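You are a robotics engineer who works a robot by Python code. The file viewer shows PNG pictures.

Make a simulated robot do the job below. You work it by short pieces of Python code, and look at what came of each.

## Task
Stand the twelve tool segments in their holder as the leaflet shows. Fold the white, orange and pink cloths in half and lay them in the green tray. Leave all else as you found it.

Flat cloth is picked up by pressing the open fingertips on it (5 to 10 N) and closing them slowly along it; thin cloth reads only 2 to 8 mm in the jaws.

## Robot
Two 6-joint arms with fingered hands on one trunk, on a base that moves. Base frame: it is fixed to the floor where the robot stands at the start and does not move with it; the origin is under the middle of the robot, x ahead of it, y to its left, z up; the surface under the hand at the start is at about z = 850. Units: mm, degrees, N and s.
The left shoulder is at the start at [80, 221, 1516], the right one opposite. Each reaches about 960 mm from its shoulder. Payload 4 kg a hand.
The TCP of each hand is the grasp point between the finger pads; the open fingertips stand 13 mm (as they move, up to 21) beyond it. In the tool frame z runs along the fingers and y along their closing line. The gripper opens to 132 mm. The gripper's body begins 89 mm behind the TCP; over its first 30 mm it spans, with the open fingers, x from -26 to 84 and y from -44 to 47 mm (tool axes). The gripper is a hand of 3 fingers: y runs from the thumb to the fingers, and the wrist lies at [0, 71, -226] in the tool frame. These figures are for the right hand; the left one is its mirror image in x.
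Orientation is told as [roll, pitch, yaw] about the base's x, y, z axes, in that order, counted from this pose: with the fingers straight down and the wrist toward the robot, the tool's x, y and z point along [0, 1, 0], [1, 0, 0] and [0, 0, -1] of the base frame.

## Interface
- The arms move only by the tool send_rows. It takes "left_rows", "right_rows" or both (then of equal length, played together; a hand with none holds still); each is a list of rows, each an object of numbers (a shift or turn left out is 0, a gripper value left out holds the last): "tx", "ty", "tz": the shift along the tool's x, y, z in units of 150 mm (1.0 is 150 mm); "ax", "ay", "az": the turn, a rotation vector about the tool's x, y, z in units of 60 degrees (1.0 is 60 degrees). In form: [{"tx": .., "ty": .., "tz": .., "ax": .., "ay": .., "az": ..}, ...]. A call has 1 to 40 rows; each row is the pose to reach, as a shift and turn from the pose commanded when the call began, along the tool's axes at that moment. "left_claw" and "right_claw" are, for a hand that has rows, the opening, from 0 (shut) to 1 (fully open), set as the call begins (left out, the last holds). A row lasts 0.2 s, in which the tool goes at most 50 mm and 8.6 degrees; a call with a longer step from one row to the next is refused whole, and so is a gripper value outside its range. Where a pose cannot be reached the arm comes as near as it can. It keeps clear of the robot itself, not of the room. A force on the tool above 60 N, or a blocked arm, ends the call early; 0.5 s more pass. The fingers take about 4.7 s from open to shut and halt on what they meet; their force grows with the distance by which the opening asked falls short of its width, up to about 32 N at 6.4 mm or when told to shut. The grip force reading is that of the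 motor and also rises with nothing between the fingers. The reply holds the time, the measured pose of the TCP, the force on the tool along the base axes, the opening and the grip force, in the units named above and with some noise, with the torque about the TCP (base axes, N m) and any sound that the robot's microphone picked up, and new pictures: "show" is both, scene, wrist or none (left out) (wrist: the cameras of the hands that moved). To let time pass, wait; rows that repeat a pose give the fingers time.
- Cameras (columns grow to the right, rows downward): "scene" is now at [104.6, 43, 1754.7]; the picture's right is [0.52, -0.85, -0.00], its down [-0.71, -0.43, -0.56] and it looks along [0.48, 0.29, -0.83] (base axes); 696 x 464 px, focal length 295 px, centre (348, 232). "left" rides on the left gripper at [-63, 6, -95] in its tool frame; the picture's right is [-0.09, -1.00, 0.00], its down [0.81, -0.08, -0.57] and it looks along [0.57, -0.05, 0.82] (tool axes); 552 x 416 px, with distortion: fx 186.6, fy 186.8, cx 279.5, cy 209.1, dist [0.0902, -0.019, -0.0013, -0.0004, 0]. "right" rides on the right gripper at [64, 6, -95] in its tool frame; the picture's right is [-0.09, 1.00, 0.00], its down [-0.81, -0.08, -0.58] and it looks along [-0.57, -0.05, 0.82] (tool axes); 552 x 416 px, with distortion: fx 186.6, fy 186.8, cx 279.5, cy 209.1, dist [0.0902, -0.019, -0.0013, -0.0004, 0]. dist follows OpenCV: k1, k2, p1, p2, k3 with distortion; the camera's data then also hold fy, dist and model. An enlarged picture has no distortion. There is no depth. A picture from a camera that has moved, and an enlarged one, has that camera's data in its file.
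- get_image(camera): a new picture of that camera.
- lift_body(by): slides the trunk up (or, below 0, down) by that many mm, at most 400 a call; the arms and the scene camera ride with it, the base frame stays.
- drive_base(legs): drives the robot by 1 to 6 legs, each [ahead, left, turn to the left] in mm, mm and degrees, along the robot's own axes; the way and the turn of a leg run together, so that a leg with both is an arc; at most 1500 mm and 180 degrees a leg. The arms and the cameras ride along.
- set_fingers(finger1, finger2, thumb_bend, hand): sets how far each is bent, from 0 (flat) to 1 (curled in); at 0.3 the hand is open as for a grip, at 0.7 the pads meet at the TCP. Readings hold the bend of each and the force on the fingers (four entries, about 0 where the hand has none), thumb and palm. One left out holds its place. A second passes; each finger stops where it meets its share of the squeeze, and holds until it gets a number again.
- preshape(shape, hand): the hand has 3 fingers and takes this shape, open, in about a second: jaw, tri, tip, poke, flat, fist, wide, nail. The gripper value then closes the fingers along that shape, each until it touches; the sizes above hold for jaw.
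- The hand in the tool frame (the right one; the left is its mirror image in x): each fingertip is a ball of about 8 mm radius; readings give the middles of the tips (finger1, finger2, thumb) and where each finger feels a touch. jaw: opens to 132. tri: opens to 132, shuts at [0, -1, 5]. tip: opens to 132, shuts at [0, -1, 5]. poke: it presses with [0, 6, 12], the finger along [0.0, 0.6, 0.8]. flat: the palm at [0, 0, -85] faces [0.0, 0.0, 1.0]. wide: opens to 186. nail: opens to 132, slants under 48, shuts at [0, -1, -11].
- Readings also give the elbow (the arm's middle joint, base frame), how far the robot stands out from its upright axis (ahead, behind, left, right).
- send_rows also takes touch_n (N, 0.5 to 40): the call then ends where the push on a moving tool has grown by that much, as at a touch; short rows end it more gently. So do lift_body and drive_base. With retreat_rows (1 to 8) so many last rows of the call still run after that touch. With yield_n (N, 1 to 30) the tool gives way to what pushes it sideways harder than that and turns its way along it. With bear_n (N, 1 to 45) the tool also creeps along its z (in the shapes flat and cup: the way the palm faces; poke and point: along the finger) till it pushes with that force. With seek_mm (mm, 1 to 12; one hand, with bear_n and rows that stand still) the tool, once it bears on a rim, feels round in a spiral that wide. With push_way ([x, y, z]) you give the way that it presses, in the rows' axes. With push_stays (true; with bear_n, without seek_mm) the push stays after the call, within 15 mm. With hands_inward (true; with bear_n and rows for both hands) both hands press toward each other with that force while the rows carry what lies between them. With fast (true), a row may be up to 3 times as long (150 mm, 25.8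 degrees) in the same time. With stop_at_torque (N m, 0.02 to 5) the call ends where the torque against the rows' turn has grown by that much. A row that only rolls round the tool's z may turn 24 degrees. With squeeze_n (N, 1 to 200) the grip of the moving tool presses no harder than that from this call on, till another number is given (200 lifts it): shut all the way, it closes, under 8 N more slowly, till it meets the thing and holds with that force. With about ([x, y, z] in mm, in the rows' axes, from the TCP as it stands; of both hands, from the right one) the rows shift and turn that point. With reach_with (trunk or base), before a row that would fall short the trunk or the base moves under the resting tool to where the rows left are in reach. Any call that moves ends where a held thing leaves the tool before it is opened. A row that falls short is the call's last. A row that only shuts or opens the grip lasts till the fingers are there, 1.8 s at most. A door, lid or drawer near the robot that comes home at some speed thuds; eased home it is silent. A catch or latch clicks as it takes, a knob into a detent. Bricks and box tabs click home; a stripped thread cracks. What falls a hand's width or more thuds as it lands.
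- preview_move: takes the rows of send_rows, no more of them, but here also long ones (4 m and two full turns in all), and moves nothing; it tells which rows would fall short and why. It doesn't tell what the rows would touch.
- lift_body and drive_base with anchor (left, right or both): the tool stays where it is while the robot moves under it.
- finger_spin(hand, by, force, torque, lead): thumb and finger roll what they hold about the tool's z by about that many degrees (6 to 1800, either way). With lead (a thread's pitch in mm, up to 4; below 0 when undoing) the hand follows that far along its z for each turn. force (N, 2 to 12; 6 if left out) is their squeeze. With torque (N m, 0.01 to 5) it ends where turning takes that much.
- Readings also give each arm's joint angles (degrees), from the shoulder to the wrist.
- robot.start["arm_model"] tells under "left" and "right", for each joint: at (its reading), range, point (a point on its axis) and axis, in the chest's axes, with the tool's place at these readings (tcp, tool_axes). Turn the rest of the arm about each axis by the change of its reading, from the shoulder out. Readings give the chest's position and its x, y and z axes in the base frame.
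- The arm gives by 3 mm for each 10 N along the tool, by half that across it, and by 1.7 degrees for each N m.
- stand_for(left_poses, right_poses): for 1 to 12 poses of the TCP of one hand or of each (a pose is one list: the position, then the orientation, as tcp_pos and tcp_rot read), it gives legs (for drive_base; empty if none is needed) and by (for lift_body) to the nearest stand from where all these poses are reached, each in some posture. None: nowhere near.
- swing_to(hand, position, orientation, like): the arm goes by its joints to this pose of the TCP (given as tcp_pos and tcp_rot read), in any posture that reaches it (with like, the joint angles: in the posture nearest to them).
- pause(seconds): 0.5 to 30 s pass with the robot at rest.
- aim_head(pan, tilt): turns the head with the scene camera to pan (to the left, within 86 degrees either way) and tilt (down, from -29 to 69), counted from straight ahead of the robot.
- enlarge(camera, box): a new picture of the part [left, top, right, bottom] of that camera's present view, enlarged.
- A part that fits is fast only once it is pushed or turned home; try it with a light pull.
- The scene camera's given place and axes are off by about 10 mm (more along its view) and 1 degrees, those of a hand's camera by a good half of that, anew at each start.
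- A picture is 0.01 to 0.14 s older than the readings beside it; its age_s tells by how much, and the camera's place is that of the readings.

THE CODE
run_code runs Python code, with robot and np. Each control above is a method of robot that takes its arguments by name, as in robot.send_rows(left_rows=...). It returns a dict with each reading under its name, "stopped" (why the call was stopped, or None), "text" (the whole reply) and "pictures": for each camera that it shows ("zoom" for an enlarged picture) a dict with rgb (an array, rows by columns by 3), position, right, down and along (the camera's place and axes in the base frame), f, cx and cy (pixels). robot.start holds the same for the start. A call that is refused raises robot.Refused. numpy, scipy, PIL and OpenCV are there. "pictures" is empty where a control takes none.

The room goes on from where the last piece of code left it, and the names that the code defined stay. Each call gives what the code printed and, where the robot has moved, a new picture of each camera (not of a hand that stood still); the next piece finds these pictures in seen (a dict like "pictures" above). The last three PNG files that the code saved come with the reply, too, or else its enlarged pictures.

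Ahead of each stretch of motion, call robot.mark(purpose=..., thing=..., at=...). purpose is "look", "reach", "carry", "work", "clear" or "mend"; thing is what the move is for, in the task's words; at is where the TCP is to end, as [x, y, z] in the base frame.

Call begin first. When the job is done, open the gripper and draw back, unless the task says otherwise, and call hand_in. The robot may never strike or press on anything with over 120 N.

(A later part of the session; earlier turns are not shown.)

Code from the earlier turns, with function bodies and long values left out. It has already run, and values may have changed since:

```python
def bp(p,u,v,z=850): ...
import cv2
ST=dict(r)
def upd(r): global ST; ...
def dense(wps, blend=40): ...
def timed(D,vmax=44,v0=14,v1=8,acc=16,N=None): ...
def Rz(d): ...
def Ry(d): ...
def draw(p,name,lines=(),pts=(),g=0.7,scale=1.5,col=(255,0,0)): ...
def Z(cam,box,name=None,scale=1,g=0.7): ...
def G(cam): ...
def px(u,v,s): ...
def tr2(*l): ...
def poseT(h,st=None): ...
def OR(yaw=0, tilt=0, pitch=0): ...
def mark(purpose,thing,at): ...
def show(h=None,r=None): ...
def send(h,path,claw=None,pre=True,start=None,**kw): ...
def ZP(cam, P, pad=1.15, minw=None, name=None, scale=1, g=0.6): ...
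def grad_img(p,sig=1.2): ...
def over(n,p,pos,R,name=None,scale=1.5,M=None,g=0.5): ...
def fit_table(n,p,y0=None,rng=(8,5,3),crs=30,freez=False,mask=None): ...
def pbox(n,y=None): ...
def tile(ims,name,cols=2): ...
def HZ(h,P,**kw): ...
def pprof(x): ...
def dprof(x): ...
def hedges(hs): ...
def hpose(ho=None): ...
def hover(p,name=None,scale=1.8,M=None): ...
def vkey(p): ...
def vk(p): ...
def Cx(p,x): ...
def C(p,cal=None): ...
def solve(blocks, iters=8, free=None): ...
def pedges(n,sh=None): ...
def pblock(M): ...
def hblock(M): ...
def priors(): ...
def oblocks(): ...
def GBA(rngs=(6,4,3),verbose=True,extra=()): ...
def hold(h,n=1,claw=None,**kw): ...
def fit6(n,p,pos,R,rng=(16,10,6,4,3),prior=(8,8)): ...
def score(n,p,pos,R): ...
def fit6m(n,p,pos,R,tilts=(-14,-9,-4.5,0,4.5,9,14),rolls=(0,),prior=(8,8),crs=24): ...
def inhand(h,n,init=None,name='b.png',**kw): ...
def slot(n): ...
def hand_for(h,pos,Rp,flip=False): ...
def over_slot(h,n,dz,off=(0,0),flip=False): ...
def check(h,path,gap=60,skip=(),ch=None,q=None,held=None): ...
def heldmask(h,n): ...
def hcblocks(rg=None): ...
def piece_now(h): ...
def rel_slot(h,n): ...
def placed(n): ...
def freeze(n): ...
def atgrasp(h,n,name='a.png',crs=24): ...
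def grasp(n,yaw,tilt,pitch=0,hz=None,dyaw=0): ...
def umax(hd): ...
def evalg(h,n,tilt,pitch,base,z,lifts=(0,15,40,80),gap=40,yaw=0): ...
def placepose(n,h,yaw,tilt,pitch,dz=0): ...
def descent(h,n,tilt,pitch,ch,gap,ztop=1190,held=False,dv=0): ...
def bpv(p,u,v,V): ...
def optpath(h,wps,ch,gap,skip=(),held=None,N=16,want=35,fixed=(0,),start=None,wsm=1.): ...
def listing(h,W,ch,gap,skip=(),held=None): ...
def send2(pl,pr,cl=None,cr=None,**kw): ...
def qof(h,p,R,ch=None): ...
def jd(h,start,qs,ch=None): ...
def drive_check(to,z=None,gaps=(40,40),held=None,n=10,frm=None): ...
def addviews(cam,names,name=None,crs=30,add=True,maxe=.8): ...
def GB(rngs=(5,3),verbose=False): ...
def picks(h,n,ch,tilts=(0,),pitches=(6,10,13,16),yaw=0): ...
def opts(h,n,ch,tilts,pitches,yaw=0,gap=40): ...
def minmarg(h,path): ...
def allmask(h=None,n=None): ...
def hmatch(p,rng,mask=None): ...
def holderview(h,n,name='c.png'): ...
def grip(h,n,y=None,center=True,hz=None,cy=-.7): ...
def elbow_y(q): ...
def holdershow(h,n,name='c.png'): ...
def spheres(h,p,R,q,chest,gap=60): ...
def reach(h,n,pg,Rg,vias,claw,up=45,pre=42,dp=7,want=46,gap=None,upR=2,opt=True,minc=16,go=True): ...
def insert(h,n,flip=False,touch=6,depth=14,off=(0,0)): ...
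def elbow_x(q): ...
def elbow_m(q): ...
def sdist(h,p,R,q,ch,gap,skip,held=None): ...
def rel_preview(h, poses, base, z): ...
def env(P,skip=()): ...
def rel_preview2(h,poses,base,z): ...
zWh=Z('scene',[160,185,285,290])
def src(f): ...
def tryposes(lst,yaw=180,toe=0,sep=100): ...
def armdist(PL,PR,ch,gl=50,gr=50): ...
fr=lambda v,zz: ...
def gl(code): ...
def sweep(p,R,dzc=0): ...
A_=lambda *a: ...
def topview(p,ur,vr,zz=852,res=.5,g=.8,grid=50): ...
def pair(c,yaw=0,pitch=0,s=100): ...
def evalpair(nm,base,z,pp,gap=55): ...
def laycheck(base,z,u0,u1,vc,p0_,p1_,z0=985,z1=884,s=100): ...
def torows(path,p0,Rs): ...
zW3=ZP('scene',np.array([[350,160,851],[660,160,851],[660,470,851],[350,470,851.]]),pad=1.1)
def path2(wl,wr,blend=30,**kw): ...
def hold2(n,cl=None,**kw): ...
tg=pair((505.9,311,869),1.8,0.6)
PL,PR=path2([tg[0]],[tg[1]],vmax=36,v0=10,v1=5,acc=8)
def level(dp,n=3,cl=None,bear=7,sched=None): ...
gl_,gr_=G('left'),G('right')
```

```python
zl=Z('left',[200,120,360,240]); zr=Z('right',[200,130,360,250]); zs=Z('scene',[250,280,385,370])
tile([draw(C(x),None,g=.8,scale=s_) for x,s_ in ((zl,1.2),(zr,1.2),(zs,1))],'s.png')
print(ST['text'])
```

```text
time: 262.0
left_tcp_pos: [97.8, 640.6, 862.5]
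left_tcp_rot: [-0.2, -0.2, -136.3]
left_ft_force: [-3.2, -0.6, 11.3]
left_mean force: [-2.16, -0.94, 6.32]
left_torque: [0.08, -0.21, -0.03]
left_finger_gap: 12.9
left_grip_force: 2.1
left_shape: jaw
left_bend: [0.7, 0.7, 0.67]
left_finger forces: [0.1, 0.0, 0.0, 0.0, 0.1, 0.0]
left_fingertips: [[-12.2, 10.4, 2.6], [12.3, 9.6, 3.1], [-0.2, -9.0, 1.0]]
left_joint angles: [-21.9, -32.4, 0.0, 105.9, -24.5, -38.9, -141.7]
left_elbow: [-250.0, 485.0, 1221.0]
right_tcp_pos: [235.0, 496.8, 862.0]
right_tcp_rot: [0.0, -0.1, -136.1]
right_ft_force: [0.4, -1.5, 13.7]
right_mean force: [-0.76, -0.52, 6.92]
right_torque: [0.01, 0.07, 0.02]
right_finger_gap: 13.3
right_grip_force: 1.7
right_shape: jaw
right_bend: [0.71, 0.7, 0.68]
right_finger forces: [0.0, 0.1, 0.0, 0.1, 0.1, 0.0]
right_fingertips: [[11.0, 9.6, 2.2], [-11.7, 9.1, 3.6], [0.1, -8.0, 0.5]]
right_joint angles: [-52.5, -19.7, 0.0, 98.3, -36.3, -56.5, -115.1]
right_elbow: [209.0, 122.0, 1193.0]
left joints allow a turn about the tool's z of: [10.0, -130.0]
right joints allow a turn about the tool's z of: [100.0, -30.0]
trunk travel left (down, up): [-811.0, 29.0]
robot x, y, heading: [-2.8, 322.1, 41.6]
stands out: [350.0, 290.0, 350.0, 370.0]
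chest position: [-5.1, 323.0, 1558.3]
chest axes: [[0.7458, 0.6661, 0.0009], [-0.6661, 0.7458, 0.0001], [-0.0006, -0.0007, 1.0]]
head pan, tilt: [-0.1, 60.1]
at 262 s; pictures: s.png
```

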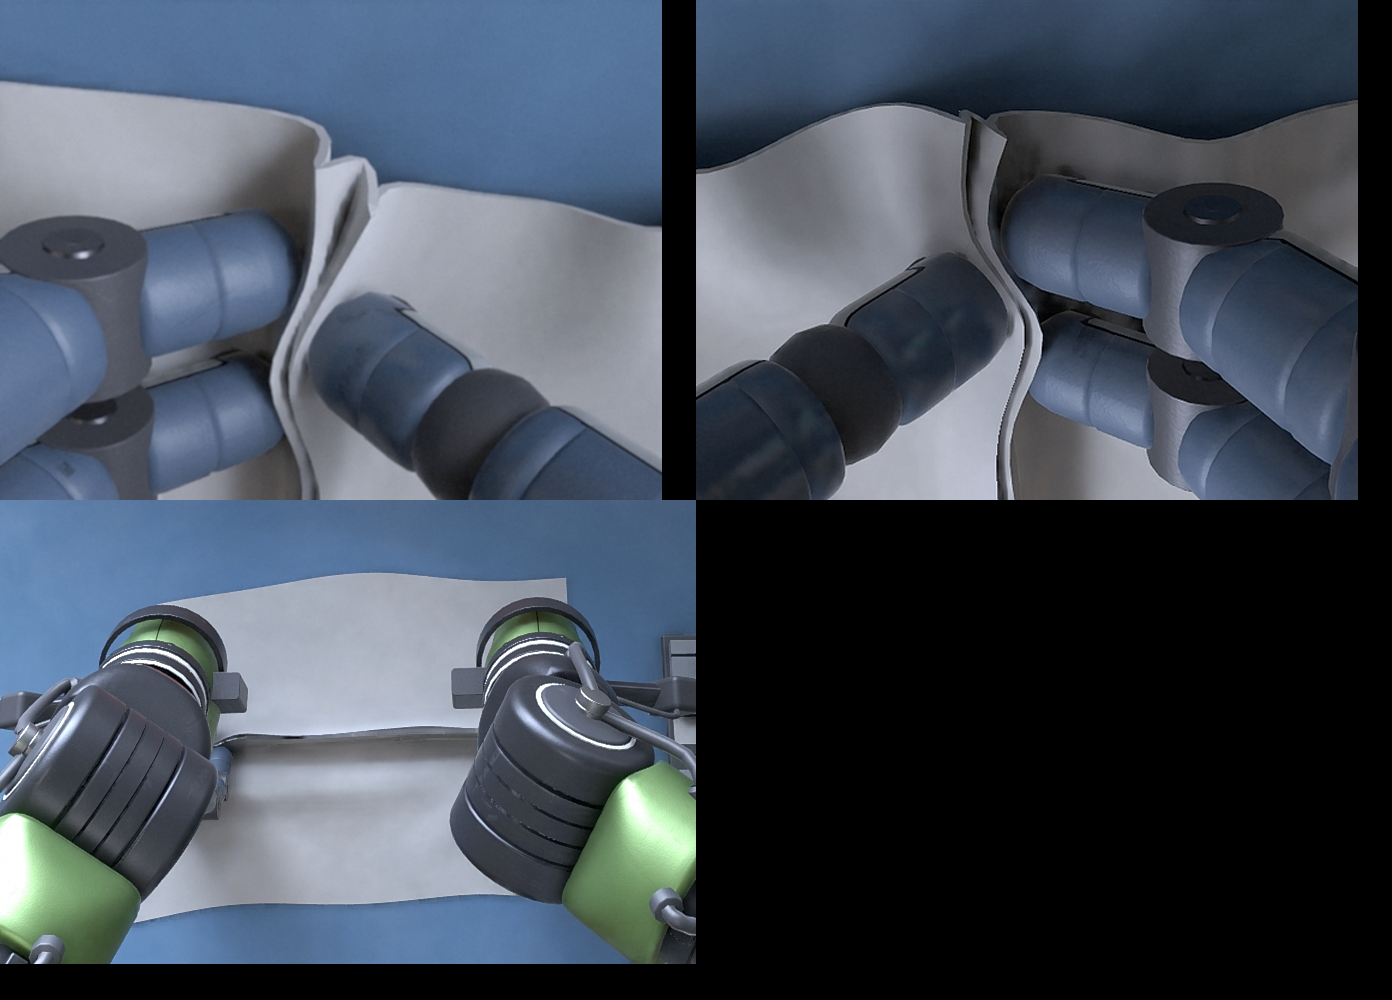

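```python
mark('mend','white cloth',poseT('left')[0])
r=hold2(6,bear_n=3)
def pinchview(name='s.png'):
    zl=Z('left',[180,110,380,260]); zr=Z('right',[180,115,380,265]); zs=ZP('scene',np.array([poseT(h_)[0]+[du,dv,-12] for h_ in('left','right') for du in(-135,135) for dv in (-35,35)]),pad=1.05)
    tile([draw(C(x),None,g=.8,scale=s_) for x,s_ in ((zl,1.2),(zr,1.2),(zs,1))],name); return zl,zr,zs
_=pinchview()
```

```text
t 263.4 stopped None base [213.4 241.2  -0.4] chestz 1558.0
left [501.  410.5 863.9] z [-0.005  0.002 -1.   ] y [-1.    -0.03   0.005] F [-1.9  1.2  4.2] M [-0.14 -0.24 -0.05] gap 12.2 grip 0.2 q [ -22.  -33.    0.  106.  -24.  -39. -142.]
right [507.4 211.7 863.8] z [-0.01 -0.   -1.  ] y [-0.999 -0.033  0.01 ] F [ 0.  -0.4  4.1] M [0.03 0.03 0.01] gap 12.2 grip 0.9 q [ -52.  -20.    0.   99.  -36.  -57. -116.]
   left tips [[-12.5, 10.1, 4.8], [11.6, 10.6, 4.6], [-0.5, -11.7, 3.1]] ff [0.1, 0.0, 0.0, 0.0, 0.0, 0.0]
   right tips [[11.8, 11.0, 3.8], [-12.5, 11.1, 3.6], [0.9, -11.4, 2.1]] ff [0.0, 0.0, 0.1, 0.0, 0.0, 0.0]
at 263 s; pictures: scene, s.png
```

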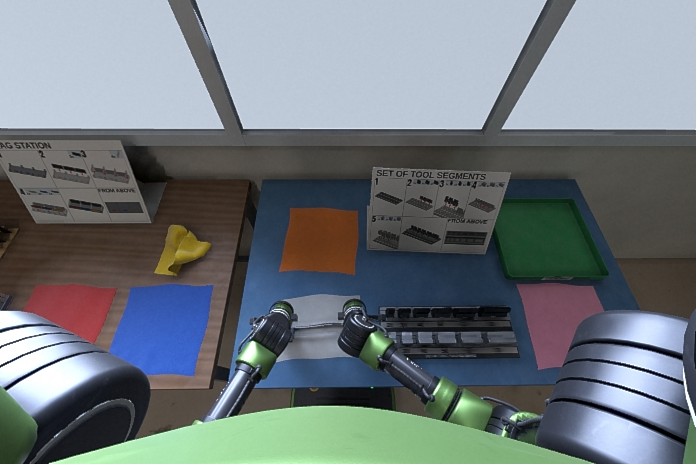

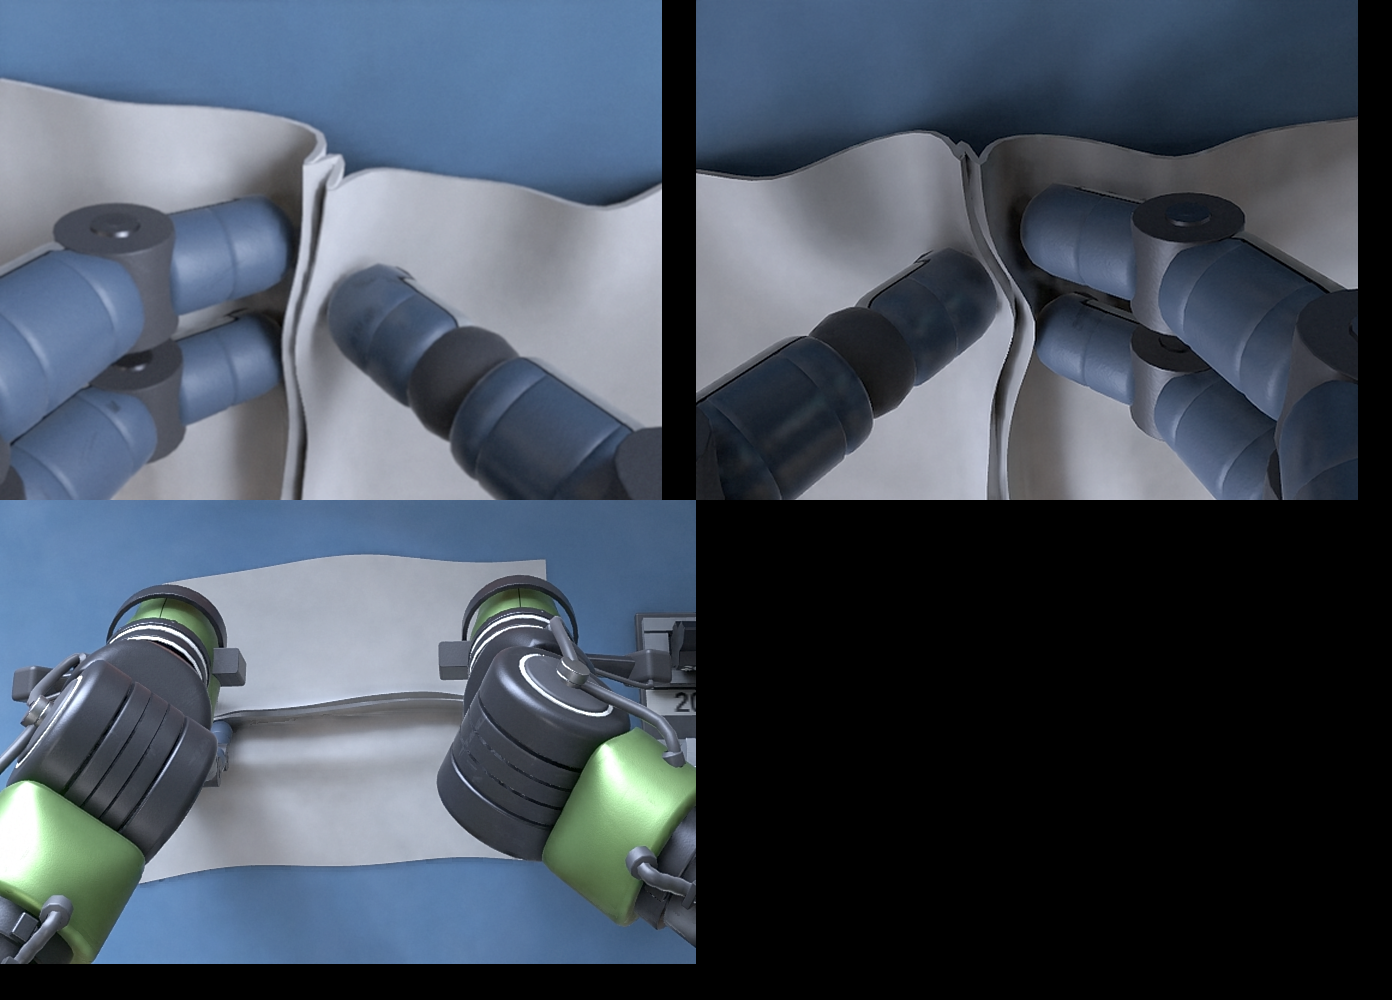

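```python
za=Z('left',[250,130,320,183]); zb=Z('right',[240,135,310,188]); zc=Z('left',[215,305,305,373]); zd=Z('right',[245,305,335,373])
ims=[draw(C(x),None,g=.75,scale=1.25) for x in (za,zb)]
for x,h_ in ((zc,'right'),(zd,'left')):
    p,R=poseT(h_); ims.append(draw(C(x),None,g=.75,scale=1.25,lines=[np.array([[p[0]-14,p[1],zz],[p[0]-8,p[1],zz]]) for zz in (852,862,872,882,892)]))
tile(ims,'s.png')
```

```text
at 263 s; pictures: s.png
```

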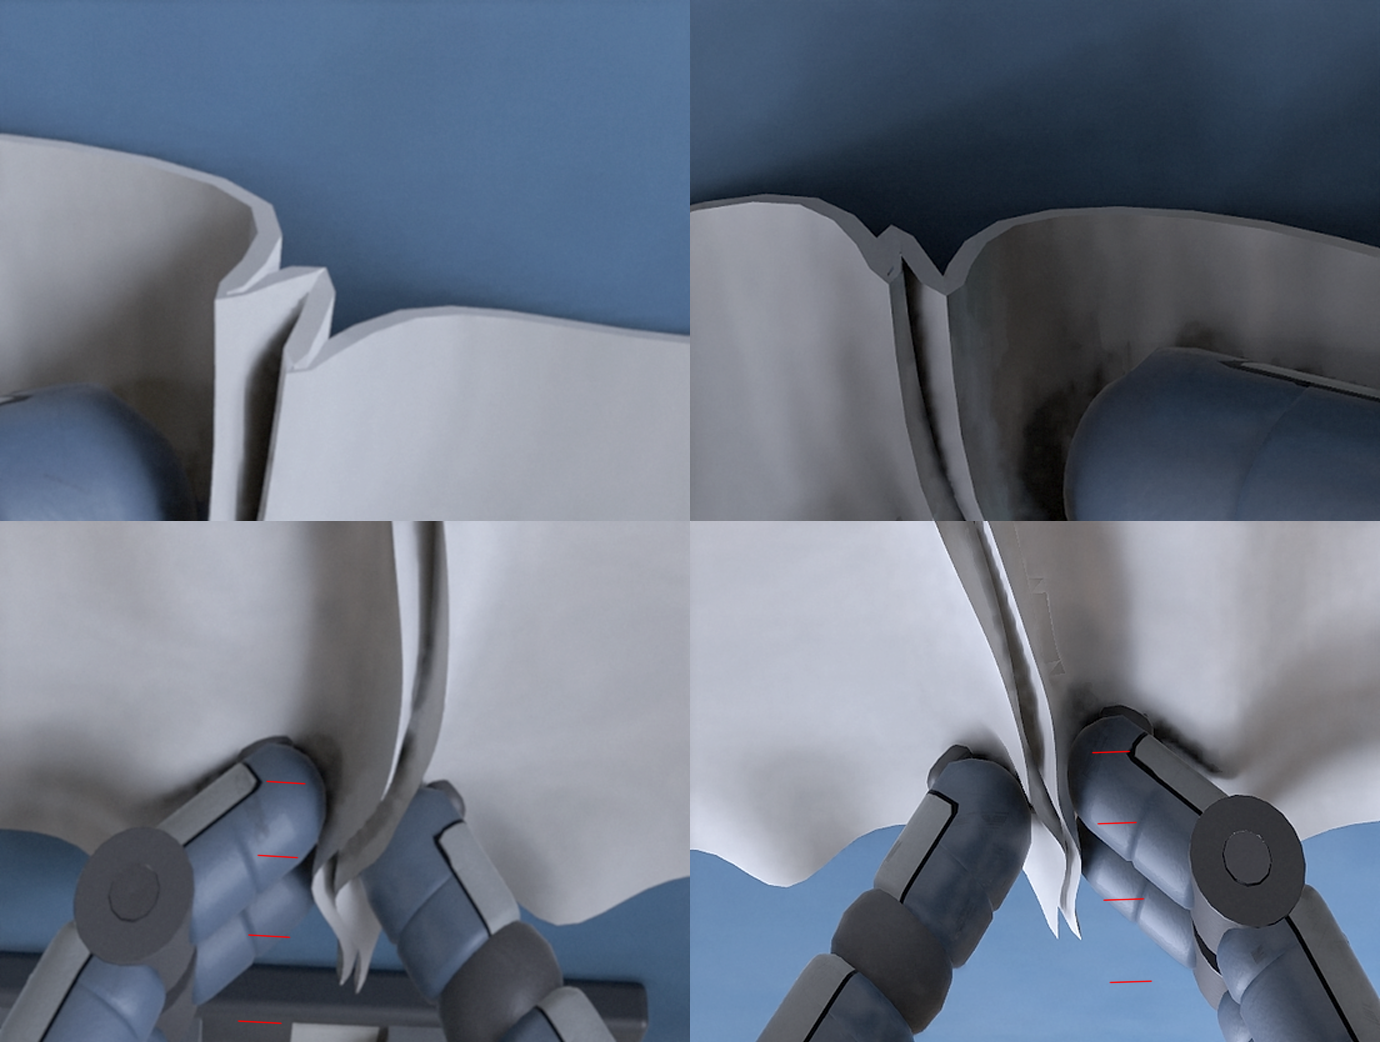

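```python
r=hold2(9,cl=0.56,bear_n=3.5)
gl_,gr_=G('left'),G('right'); zs=ZP('scene',np.array([[350,160,851],[660,160,851],[660,470,851],[350,470,851.]]),pad=1.1)
tile([topview(x,(345,665),(155,480))[0] for x in (gl_,gr_,zs)],'s.png')
```

```text
t 266.5 stopped None base [213.4 241.2  -0.4] chestz 1558.0
left [500.8 411.6 864.1] z [-0.007  0.002 -1.   ] y [-0.999 -0.031  0.007] F [-1.6  1.3  4.5] M [-0.22 -0.02 -0.03] gap 85.7 grip 0.1 q [ -22.  -33.    0.  106.  -24.  -39. -142.]
right [507.9 211.6 864.6] z [-0.014  0.001 -1.   ] y [-0.999 -0.031  0.014] F [1.3 0.3 2.9] M [ 0.04  0.17 -0.04] gap 74.5 grip 0.1 q [ -52.  -20.    0.   99.  -35.  -57. -116.]
   left tips [[-11.8, 57.7, 3.8], [12.2, 53.4, 4.8], [0.1, -51.3, 4.3]] ff [0.1, 0.1, 0.0, 0.0, 0.0, 0.0]
   right tips [[11.2, 46.8, 4.6], [-12.5, 46.1, 5.1], [0.3, -46.1, 3.9]] ff [0.0, 0.1, 0.0, 0.1, 0.0, 0.1]
at 267 s; pictures: scene, right, left, s.png
```

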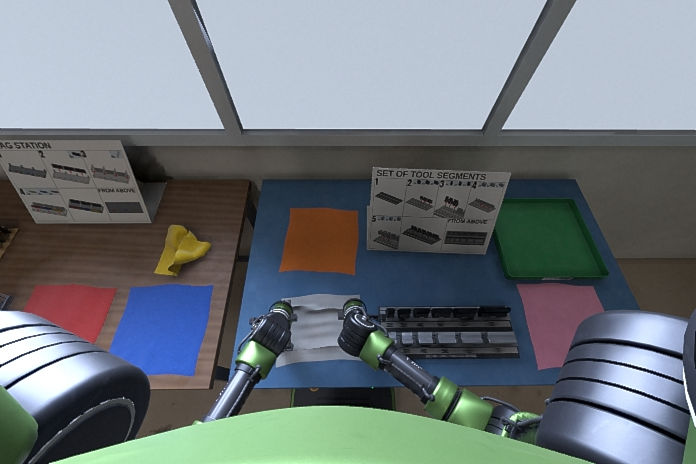

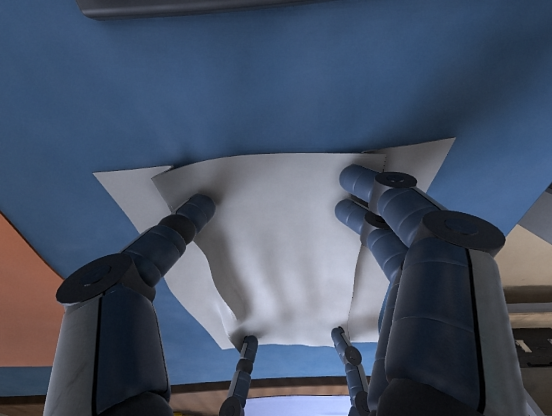

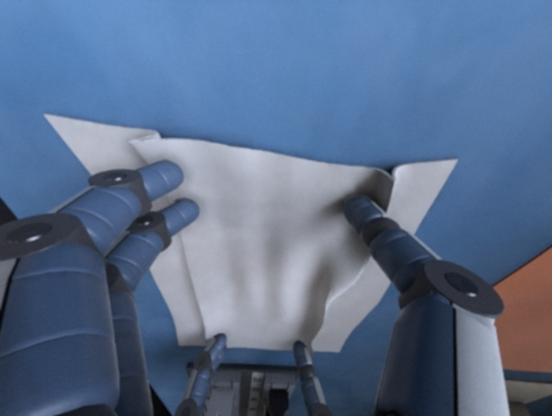

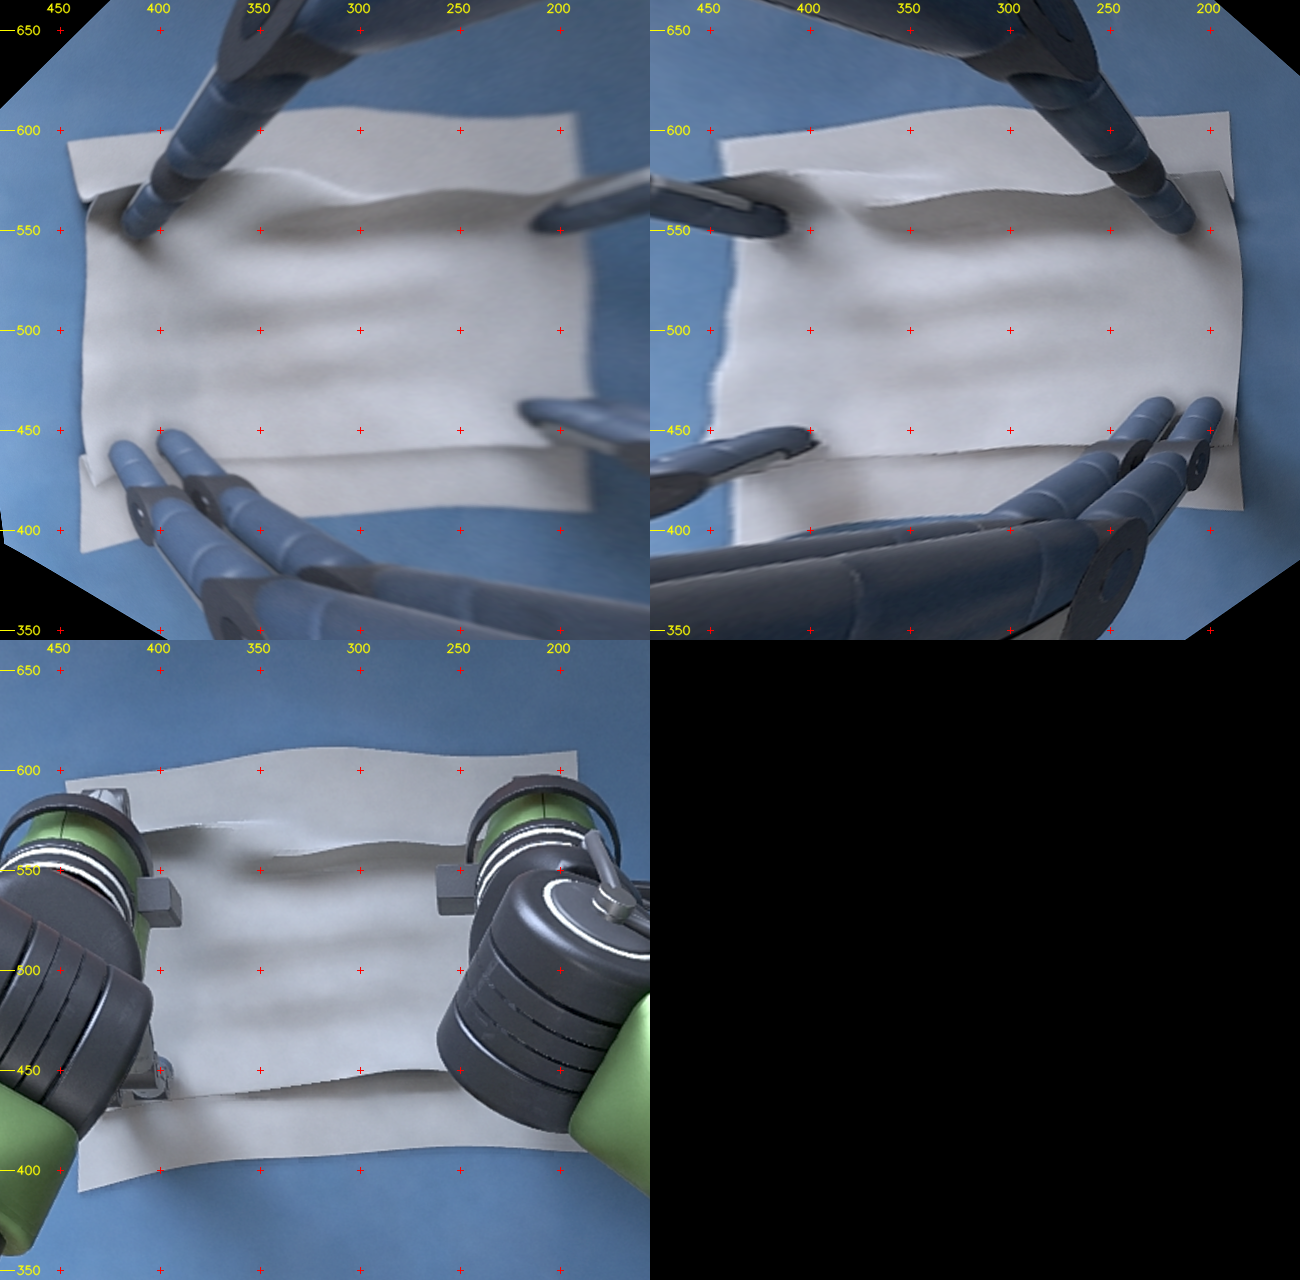

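```python
from scipy import ndimage as ndi
def avgzoom(P,k=6,cam='scene',pad=1.05):
    zs_=[ZP(cam,P,pad=pad) for _ in range(k)]; z0=dict(zs_[0]); z0['rgb']=np.mean([x['rgb'].astype(np.float32) for x in zs_],0).astype(np.float32); return z0
def rect(p,ur,vr,res=.5):
    _,raw,U,V=topview(p,ur,vr,res=res,grid=0); return raw.astype(np.float32),U,V
zs2=avgzoom(np.array([[430,230,851],[580,230,851],[580,420,851],[430,420,851.]]))
def bpass(a,s1,s2): 
    a=np.log(a.mean(2)+1); return ndi.gaussian_filter(a,s1)-ndi.gaussian_filter(a,s2)
A0,U,V=rect(zW3,(420,590),(230,420)); A1,_,_=rect(zs2,(420,590),(230,420)); A2,_,_=rect(zWh,(420,590),(230,420))
b0_,b1_,b2_=[bpass(x,1.5,9) for x in (A0,A1,A2)]
tile([np.repeat(np.clip(128+x*9000,0,255)[...,None],3,2).astype(np.uint8) for x in (b0_,b2_,b1_)],'s.png',cols=3)
for (ua,ub,va,vb) in ((475,535,270,320),(475,535,300,350),(475,535,340,385),(465,500,275,380),(505,540,275,380)):
    i0,i1,j0,j1=[int(x*2) for x in (590-ub,590-ua,420-vb,420-va)]
    T=b1_[i0:i1,j0:j1]; out=[]
    for ref in (b0_,b2_):
        S=cv2.matchTemplate(ref[max(0,i0-40):i1+40,j0-20:j1+20].astype(np.float32),T.astype(np.float32),cv2.TM_CCOEFF_NORMED); k=np.unravel_index(S.argmax(),S.shape)
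        out.append((round(float(S.max()),2),'du',(k[0]-40)/2,'dv',(k[1]-20)/2))
    print((ua,ub,va,vb),out)
```

```text
code154:8: RuntimeWarning: invalid value encountered in log
  a=np.log(a.mean(2)+1); return ndi.gaussian_filter(a,s1)-ndi.gaussian_filter(a,s2)
code154:11: RuntimeWarning: invalid value encountered in cast
  tile([np.repeat(np.clip(128+x*9000,0,255)[...,None],3,2).astype(np.uint8) for x in (b0_,b2_,b1_)],'s.png',cols=3)
(475, 535, 270, 320) [(0.11, 'du', np.float64(-12.0), 'dv', np.float64(-10.0)), (0.2, 'du', np.float64(18.5), 'dv', np.float64(-10.0))]
(475, 535, 300, 350) [(0.23, 'du', np.float64(-11.5), 'dv', np.float64(4.5)), (0.17, 'du', np.float64(15.5), 'dv', np.float64(10.0))]
(475, 535, 340, 385) [(0.18, 'du', np.float64(11.5), 'dv', np.float64(-9.5)), (0.32, 'du', np.float64(-8.0), 'dv', np.float64(-0.5))]
(465, 500, 275, 380) [(0.14, 'du', np.float64(-3.5), 'dv', np.float64(-0.5)), (0.11, 'du', np.float64(-17.5), 'dv', np.float64(2.5))]
(505, 540, 275, 380) [(0.17, 'du', np.float64(-9.5), 'dv', np.float64(1.0)), (0.19, 'du', np.float64(-5.5), 'dv', np.float64(-10.0))]
at 267 s; pictures: s.png
```

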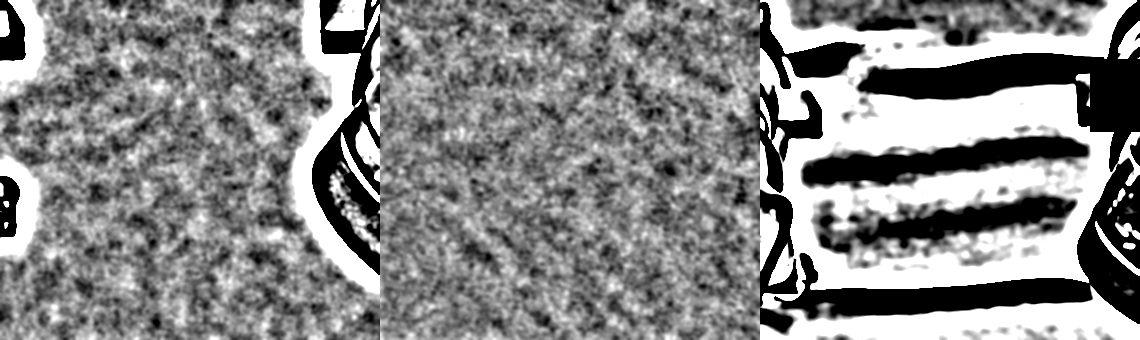

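```python
tg=pair((505.5,311,866.5),2.2,-0.7)
PL=[(poseT('left')[0]+[0,0,6],poseT('left')[1])]+[(tg[0][0]+[0,0,6],tg[0][1])]*8+[(tg[0][0]+[0,0,3],tg[0][1]),tg[0]]
PR=[(poseT('right')[0]+[0,0,6],poseT('right')[1])]+[(tg[1][0]+[0,0,6],tg[1][1])]*8+[(tg[1][0]+[0,0,3],tg[1][1]),tg[1]]
r=send2(PL,PR,cl=0.21,cr=0.21)
print(ST['left_fingertips'],ST['right_fingertips'])
if max(ST['left_finger_gap'],ST['right_finger_gap'])<31: r=hold2(3,bear_n=5)
_=pinchview()
```

```text
t 269.6 stopped None base [213.4 241.2  -0.4] chestz 1558.0
left [501.6 410.8 865.8] z [-0.011  0.001 -1.   ] y [-0.999 -0.04   0.01 ] F [-1.1  0.9 -0.1] M [-0.11 -0.14 -0.02] gap 27.5 grip 0.0 q [ -22.  -32.    0.  107.  -24.  -40. -141.]
right [508.6 210.5 865.6] z [-0.007 -0.002 -1.   ] y [-0.999 -0.038  0.007] F [ 0.4  0.3 -0.2] M [-0.05  0.05 -0.02] gap 28.2 grip 0.1 q [ -52.  -20.    0.   99.  -36.  -57. -116.]
[[-12.3, 21.2, 5.1], [11.6, 22.5, 5.4], [0.4, -21.9, 3.9]] [[11.8, 21.5, 5.2], [-11.5, 21.4, 5.3], [0.0, -22.9, 4.1]]
t 270.8 stopped None base [213.4 241.2  -0.4] chestz 1558.2
left [502.  410.6 865.1] z [-0.007  0.003 -1.   ] y [-0.999 -0.04   0.007] F [-2.1  2.   7.1] M [-0.09 -0.22  0.02] gap 28.2 grip 0.1 q [ -22.  -32.    0.  106.  -25.  -40. -141.]
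right [508.5 210.6 864.8] z [-0.009 -0.002 -1.   ] y [-0.999 -0.04   0.009] F [ 0.3 -1.6  7.2] M [-0.07  0.12  0.  ] gap 27.5 grip 0.0 q [ -52.  -20.    0.   99.  -35.  -56. -117.]
  >> right_touch: [-, -, [-0.7, -24.8, 14.6]]
   left tips [[-12.3, 21.2, 5.1], [11.6, 22.5, 5.4], [0.4, -21.9, 3.9]] ff [0.0, 0.1, 0.0, 0.0, 0.0, 0.0]
   right tips [[11.8, 21.5, 5.2], [-11.5, 21.4, 5.3], [0.0, -22.9, 4.1]] ff [0.1, 0.0, 0.1, 0.0, 1.0, 0.0]
at 271 s; pictures: scene, right, left, s.png
```

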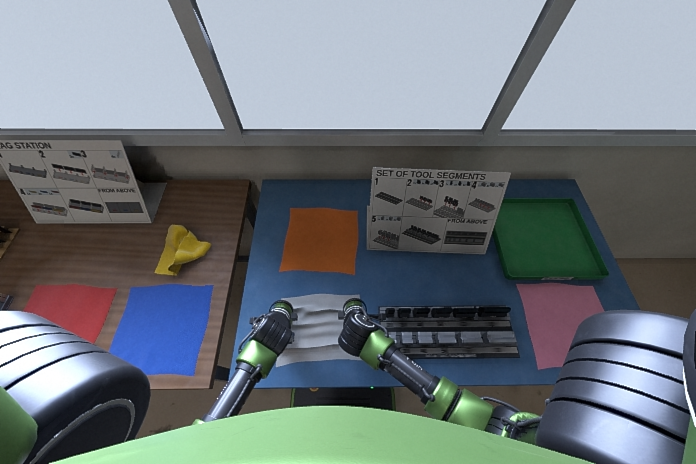

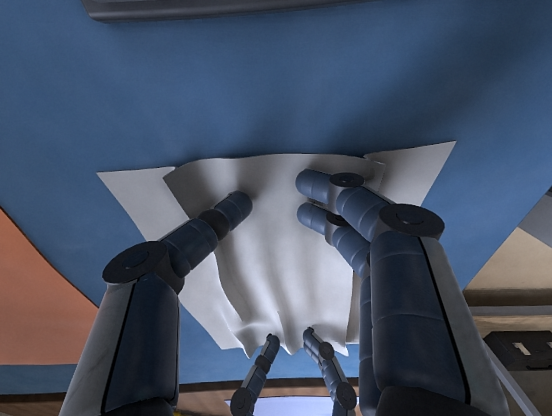

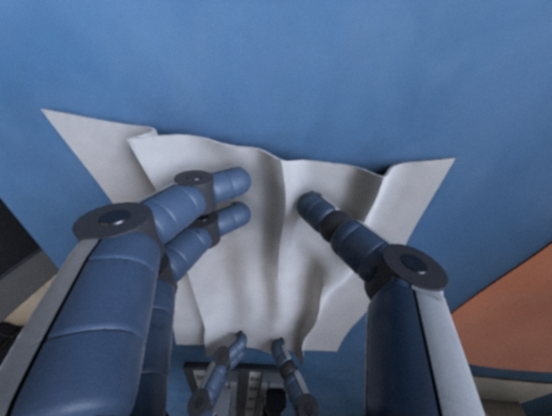

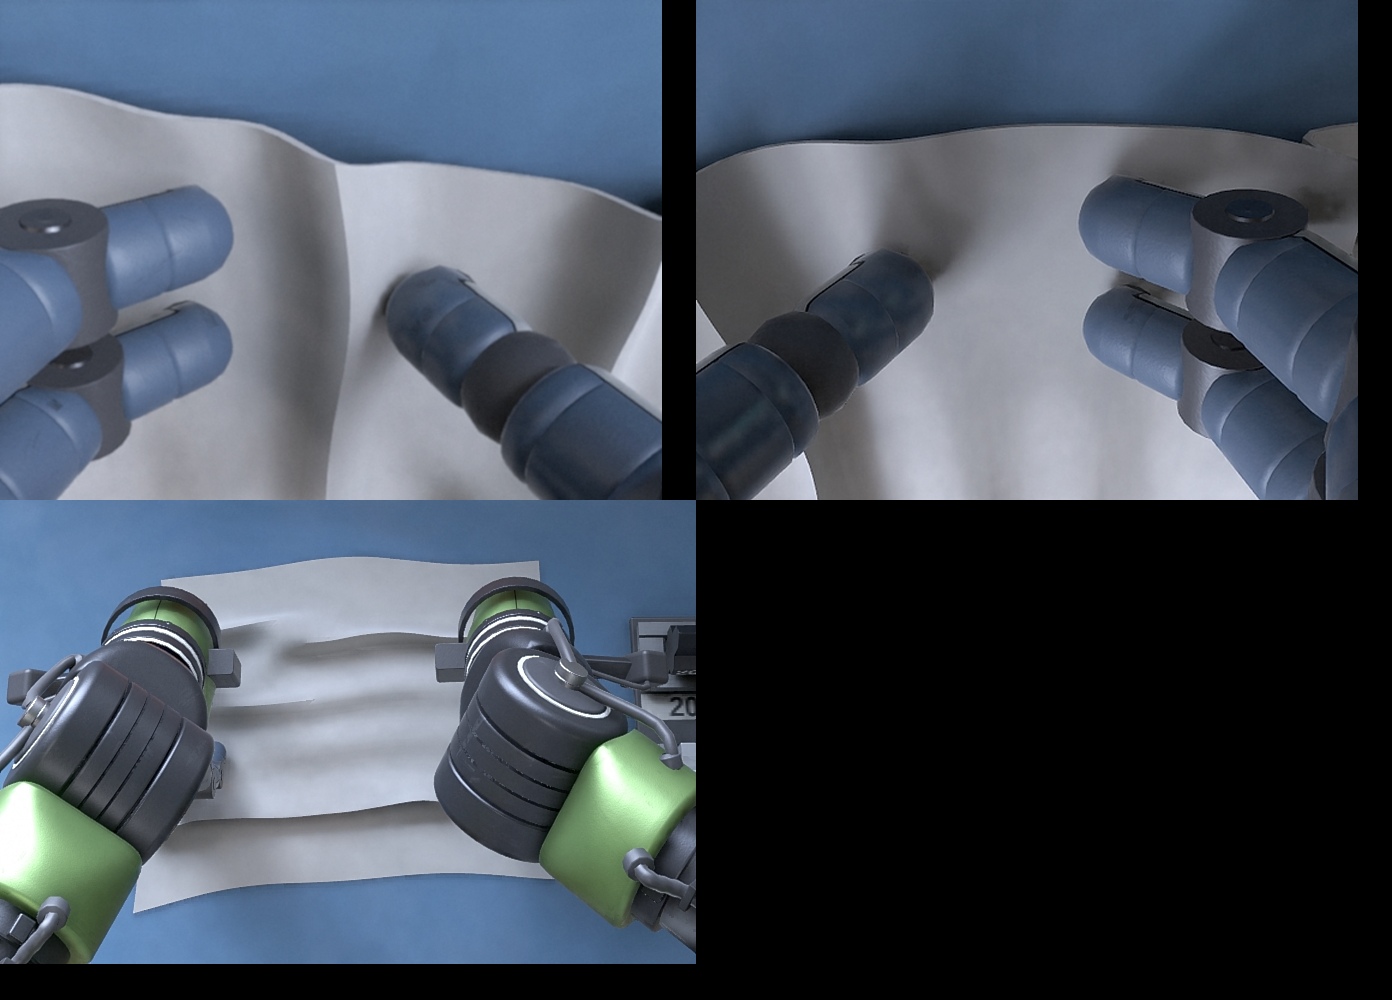

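```python
zl=Z('left',[20,60,480,300]); zr=Z('right',[70,100,480,260]); zrl=Z('right',[205,310,365,385]); zlr=Z('left',[185,315,345,385])
tile([draw(C(zl),None,g=.9,scale=2.4),draw(C(zrl),None,g=.9,scale=2.4)],'a.png',cols=1)
tile([draw(C(zr),None,g=.8,scale=2.4),draw(C(zlr),None,g=.9,scale=2.4)],'b.png',cols=1)
print(zl['rgb'].shape,zrl['rgb'].shape,zr['rgb'].shape,zlr['rgb'].shape)
```

```text
(417, 552, 3) (417, 552, 3) (417, 552, 3) (417, 552, 3)
at 271 s; pictures: none, as the robot has not moved
```

```python
import os; print(os.getcwd())
draw(C(zl),'a.png',g=.9,scale=2.4); draw(C(zrl),'b.png',g=.9,scale=2.4); draw(C(zr),'c.png',g=.8,scale=2.4)
```

```text
/workdir/runs/start0
at 271 s; pictures: a.png, b.png, c.png
```

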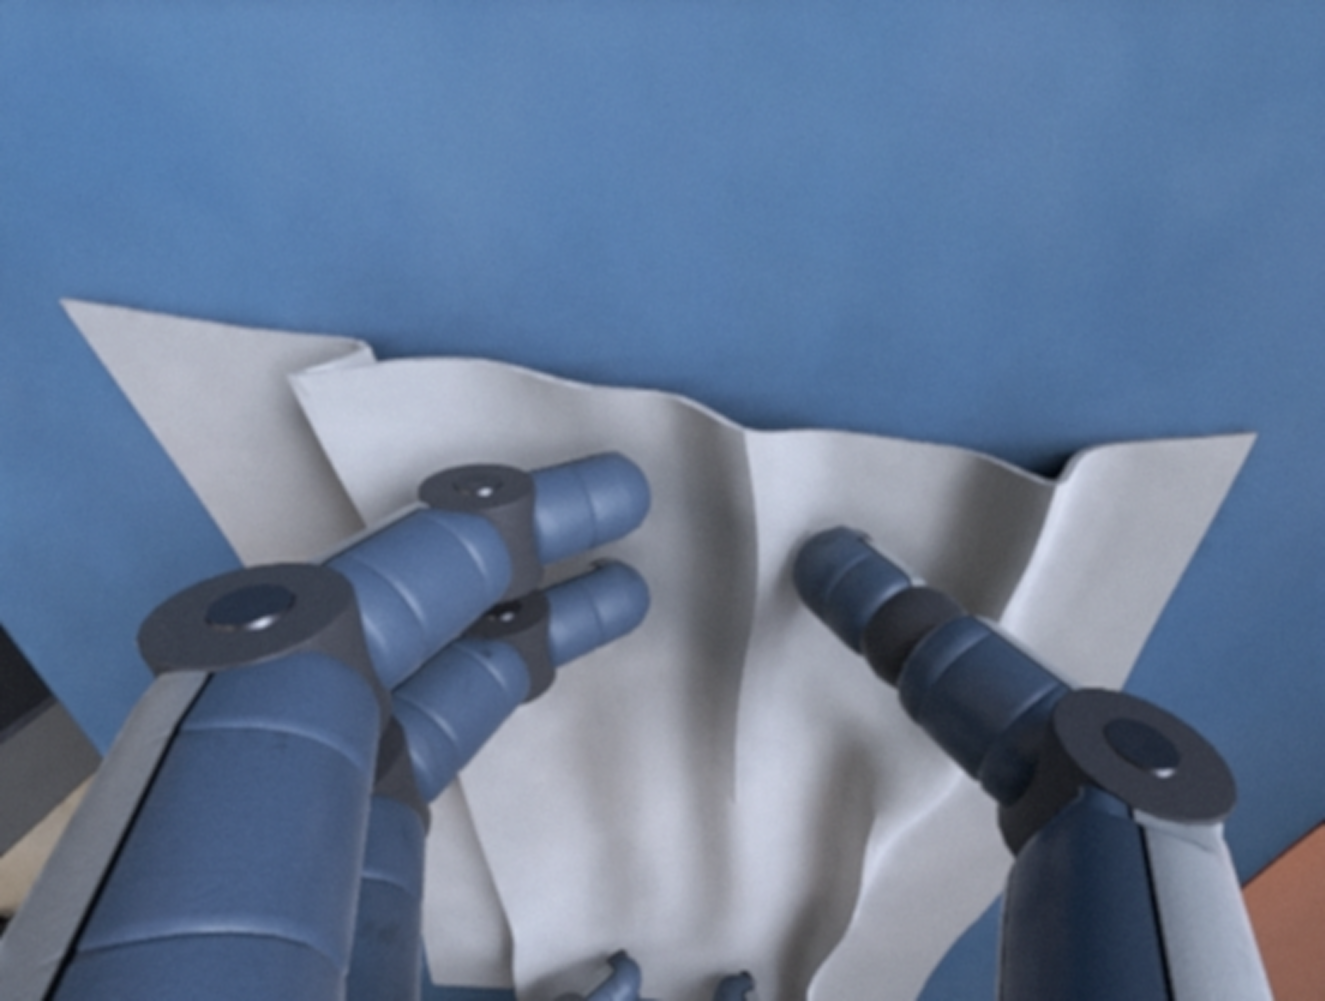

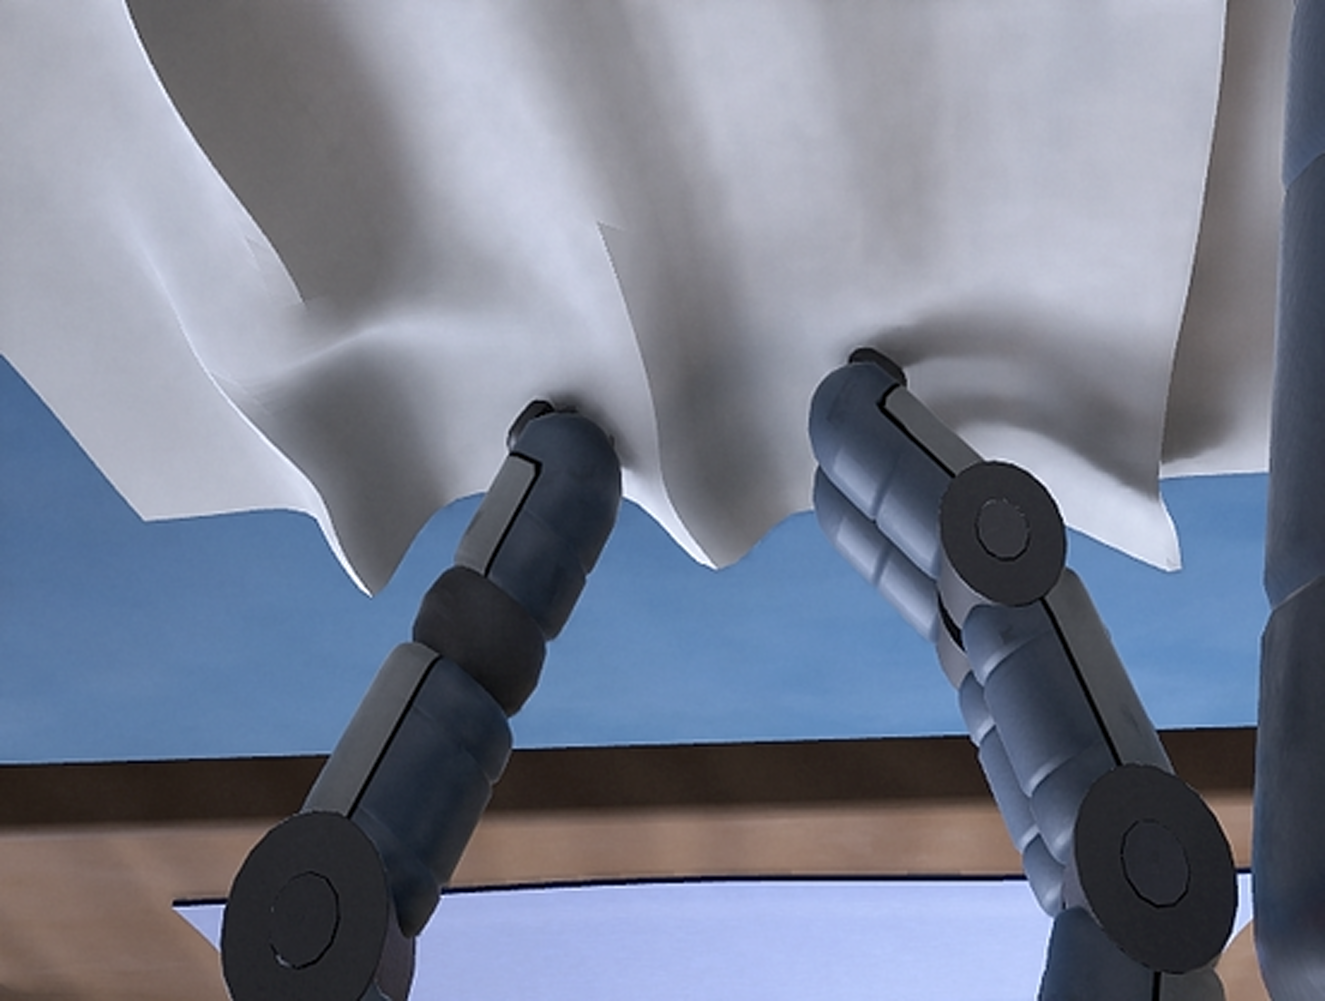

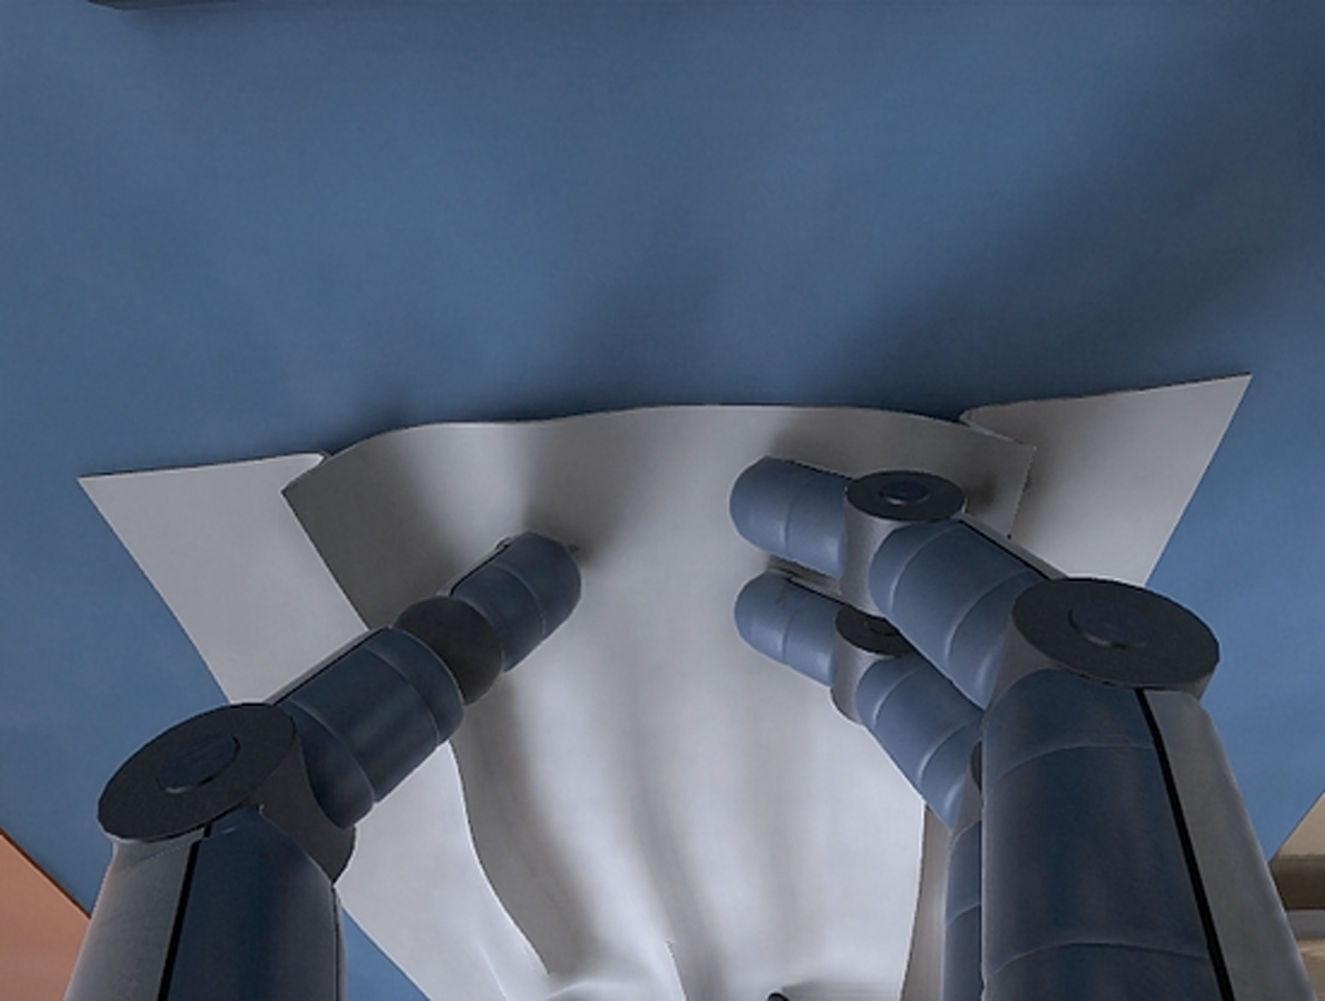

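```python
for nm_,a_,b_ in (('near peak',(290,377),(1180,570)),('mid peak',(748,430),(718,570)),('far peak',(1052,484),(372,597)),('FL',(1256,433),(146,520))):
    print(nm_,tr2((zl,*a_,2.4),(zrl,*b_,2.4)))
for nm_,a_ in (('NL',(62,299)),('near valley',(370,345)),('low1',(480,358)),('low2',(680,395)),('low3',(830,430)),('low4',(975,452)),('low5',(1085,448))): print(nm_,bp(C(zl),*px(*a_,2.4),853).round(1))
for nm_,a_,zz in (('FR',(79,477),852),('far valley',(322,455),854),('far peak',(282,490),868),('low',(440,422),853),('low',(850,408),853),('near peak',(1035,447),864),('near valley',(962,417),854),('NR',(1250,374),852)): print(nm_,bp(C(zr),*px(*a_,2.4),zz).round(1))
```

```text
near peak [432.2 437.2 865.7]
mid peak [501.7 438.2 863.7]
far peak [553.7 437.  866.1]
FL [594.2 446.6 851.9]
NL [390.1 440.1 853. ]
near valley [437.8 439.8 853. ]
low1 [455.9 440.3 853. ]
low2 [489.9 438.9 853. ]
low3 [517.2 436.5 853. ]
low4 [544.6 436.2 853. ]
low5 [564.2 439.8 853. ]
FR [609.  190.6 852. ]
far valley [563.8 188.1 854. ]
far peak [563.6 187.9 868. ]
low [542.8 183.9 853. ]
low [474.8 185.2 853. ]
near peak [448.7 188.9 864. ]
near valley [456.5 187.4 854. ]
NR [410.2 183.5 852. ]
at 271 s; pictures: none, as the robot has not moved
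```

```python
p0,Rc=poseT('left'); Rn=Rz(3)@Ry(0.6)@OR(180); pn=np.array([487.3,410.6,866.3])
path=[(p0+[0,0,8],Rc),(p0+[-5,0,15],Rc),(pn+[1,0,13],Rn),(pn+[0,0,6],Rn),(pn+[0,0,2],Rn),(pn,Rn)]
mark('mend','white cloth',pn); r=send('left',path)
r=hold('left',3,bear_n=5)
zl=Z('left',[20,60,480,300]); zrl=Z('right',[205,310,365,385])
tile([draw(C(zl),None,g=.9,scale=1.25),draw(C(zrl),None,g=.9,scale=1.25)],'a.png',cols=2)
```

```text
t 272.6 stopped None base [213.4 241.2  -0.4] chestz 1558.1
left [487.6 409.9 865.8] z [-0.014 -0.008 -1.   ] y [-0.999 -0.049  0.014] F [-1.1  1.2  2.9] M [-0.14 -0.17 -0.02] gap 27.5 grip 0.1 q [ -24.  -34.    0.  108.  -26.  -40. -138.]
t 273.4 stopped None base [213.4 241.2  -0.4] chestz 1558.1
left [487.4 409.8 865.2] z [-0.012 -0.008 -1.   ] y [-0.999 -0.049  0.012] F [-0.8  1.8  4.9] M [-0.1  -0.18  0.01] gap 29.2 grip 0.1 q [ -24.  -34.    0.  108.  -26.  -40. -138.]
  tips [[-12.3, 21.2, 5.1], [11.6, 22.5, 5.4], [0.5, -23.0, 4.0]] ff [0.1, 0.0, 0.1, 0.0, 0.0, 0.0]
at 273 s; pictures: scene, left, a.png
```

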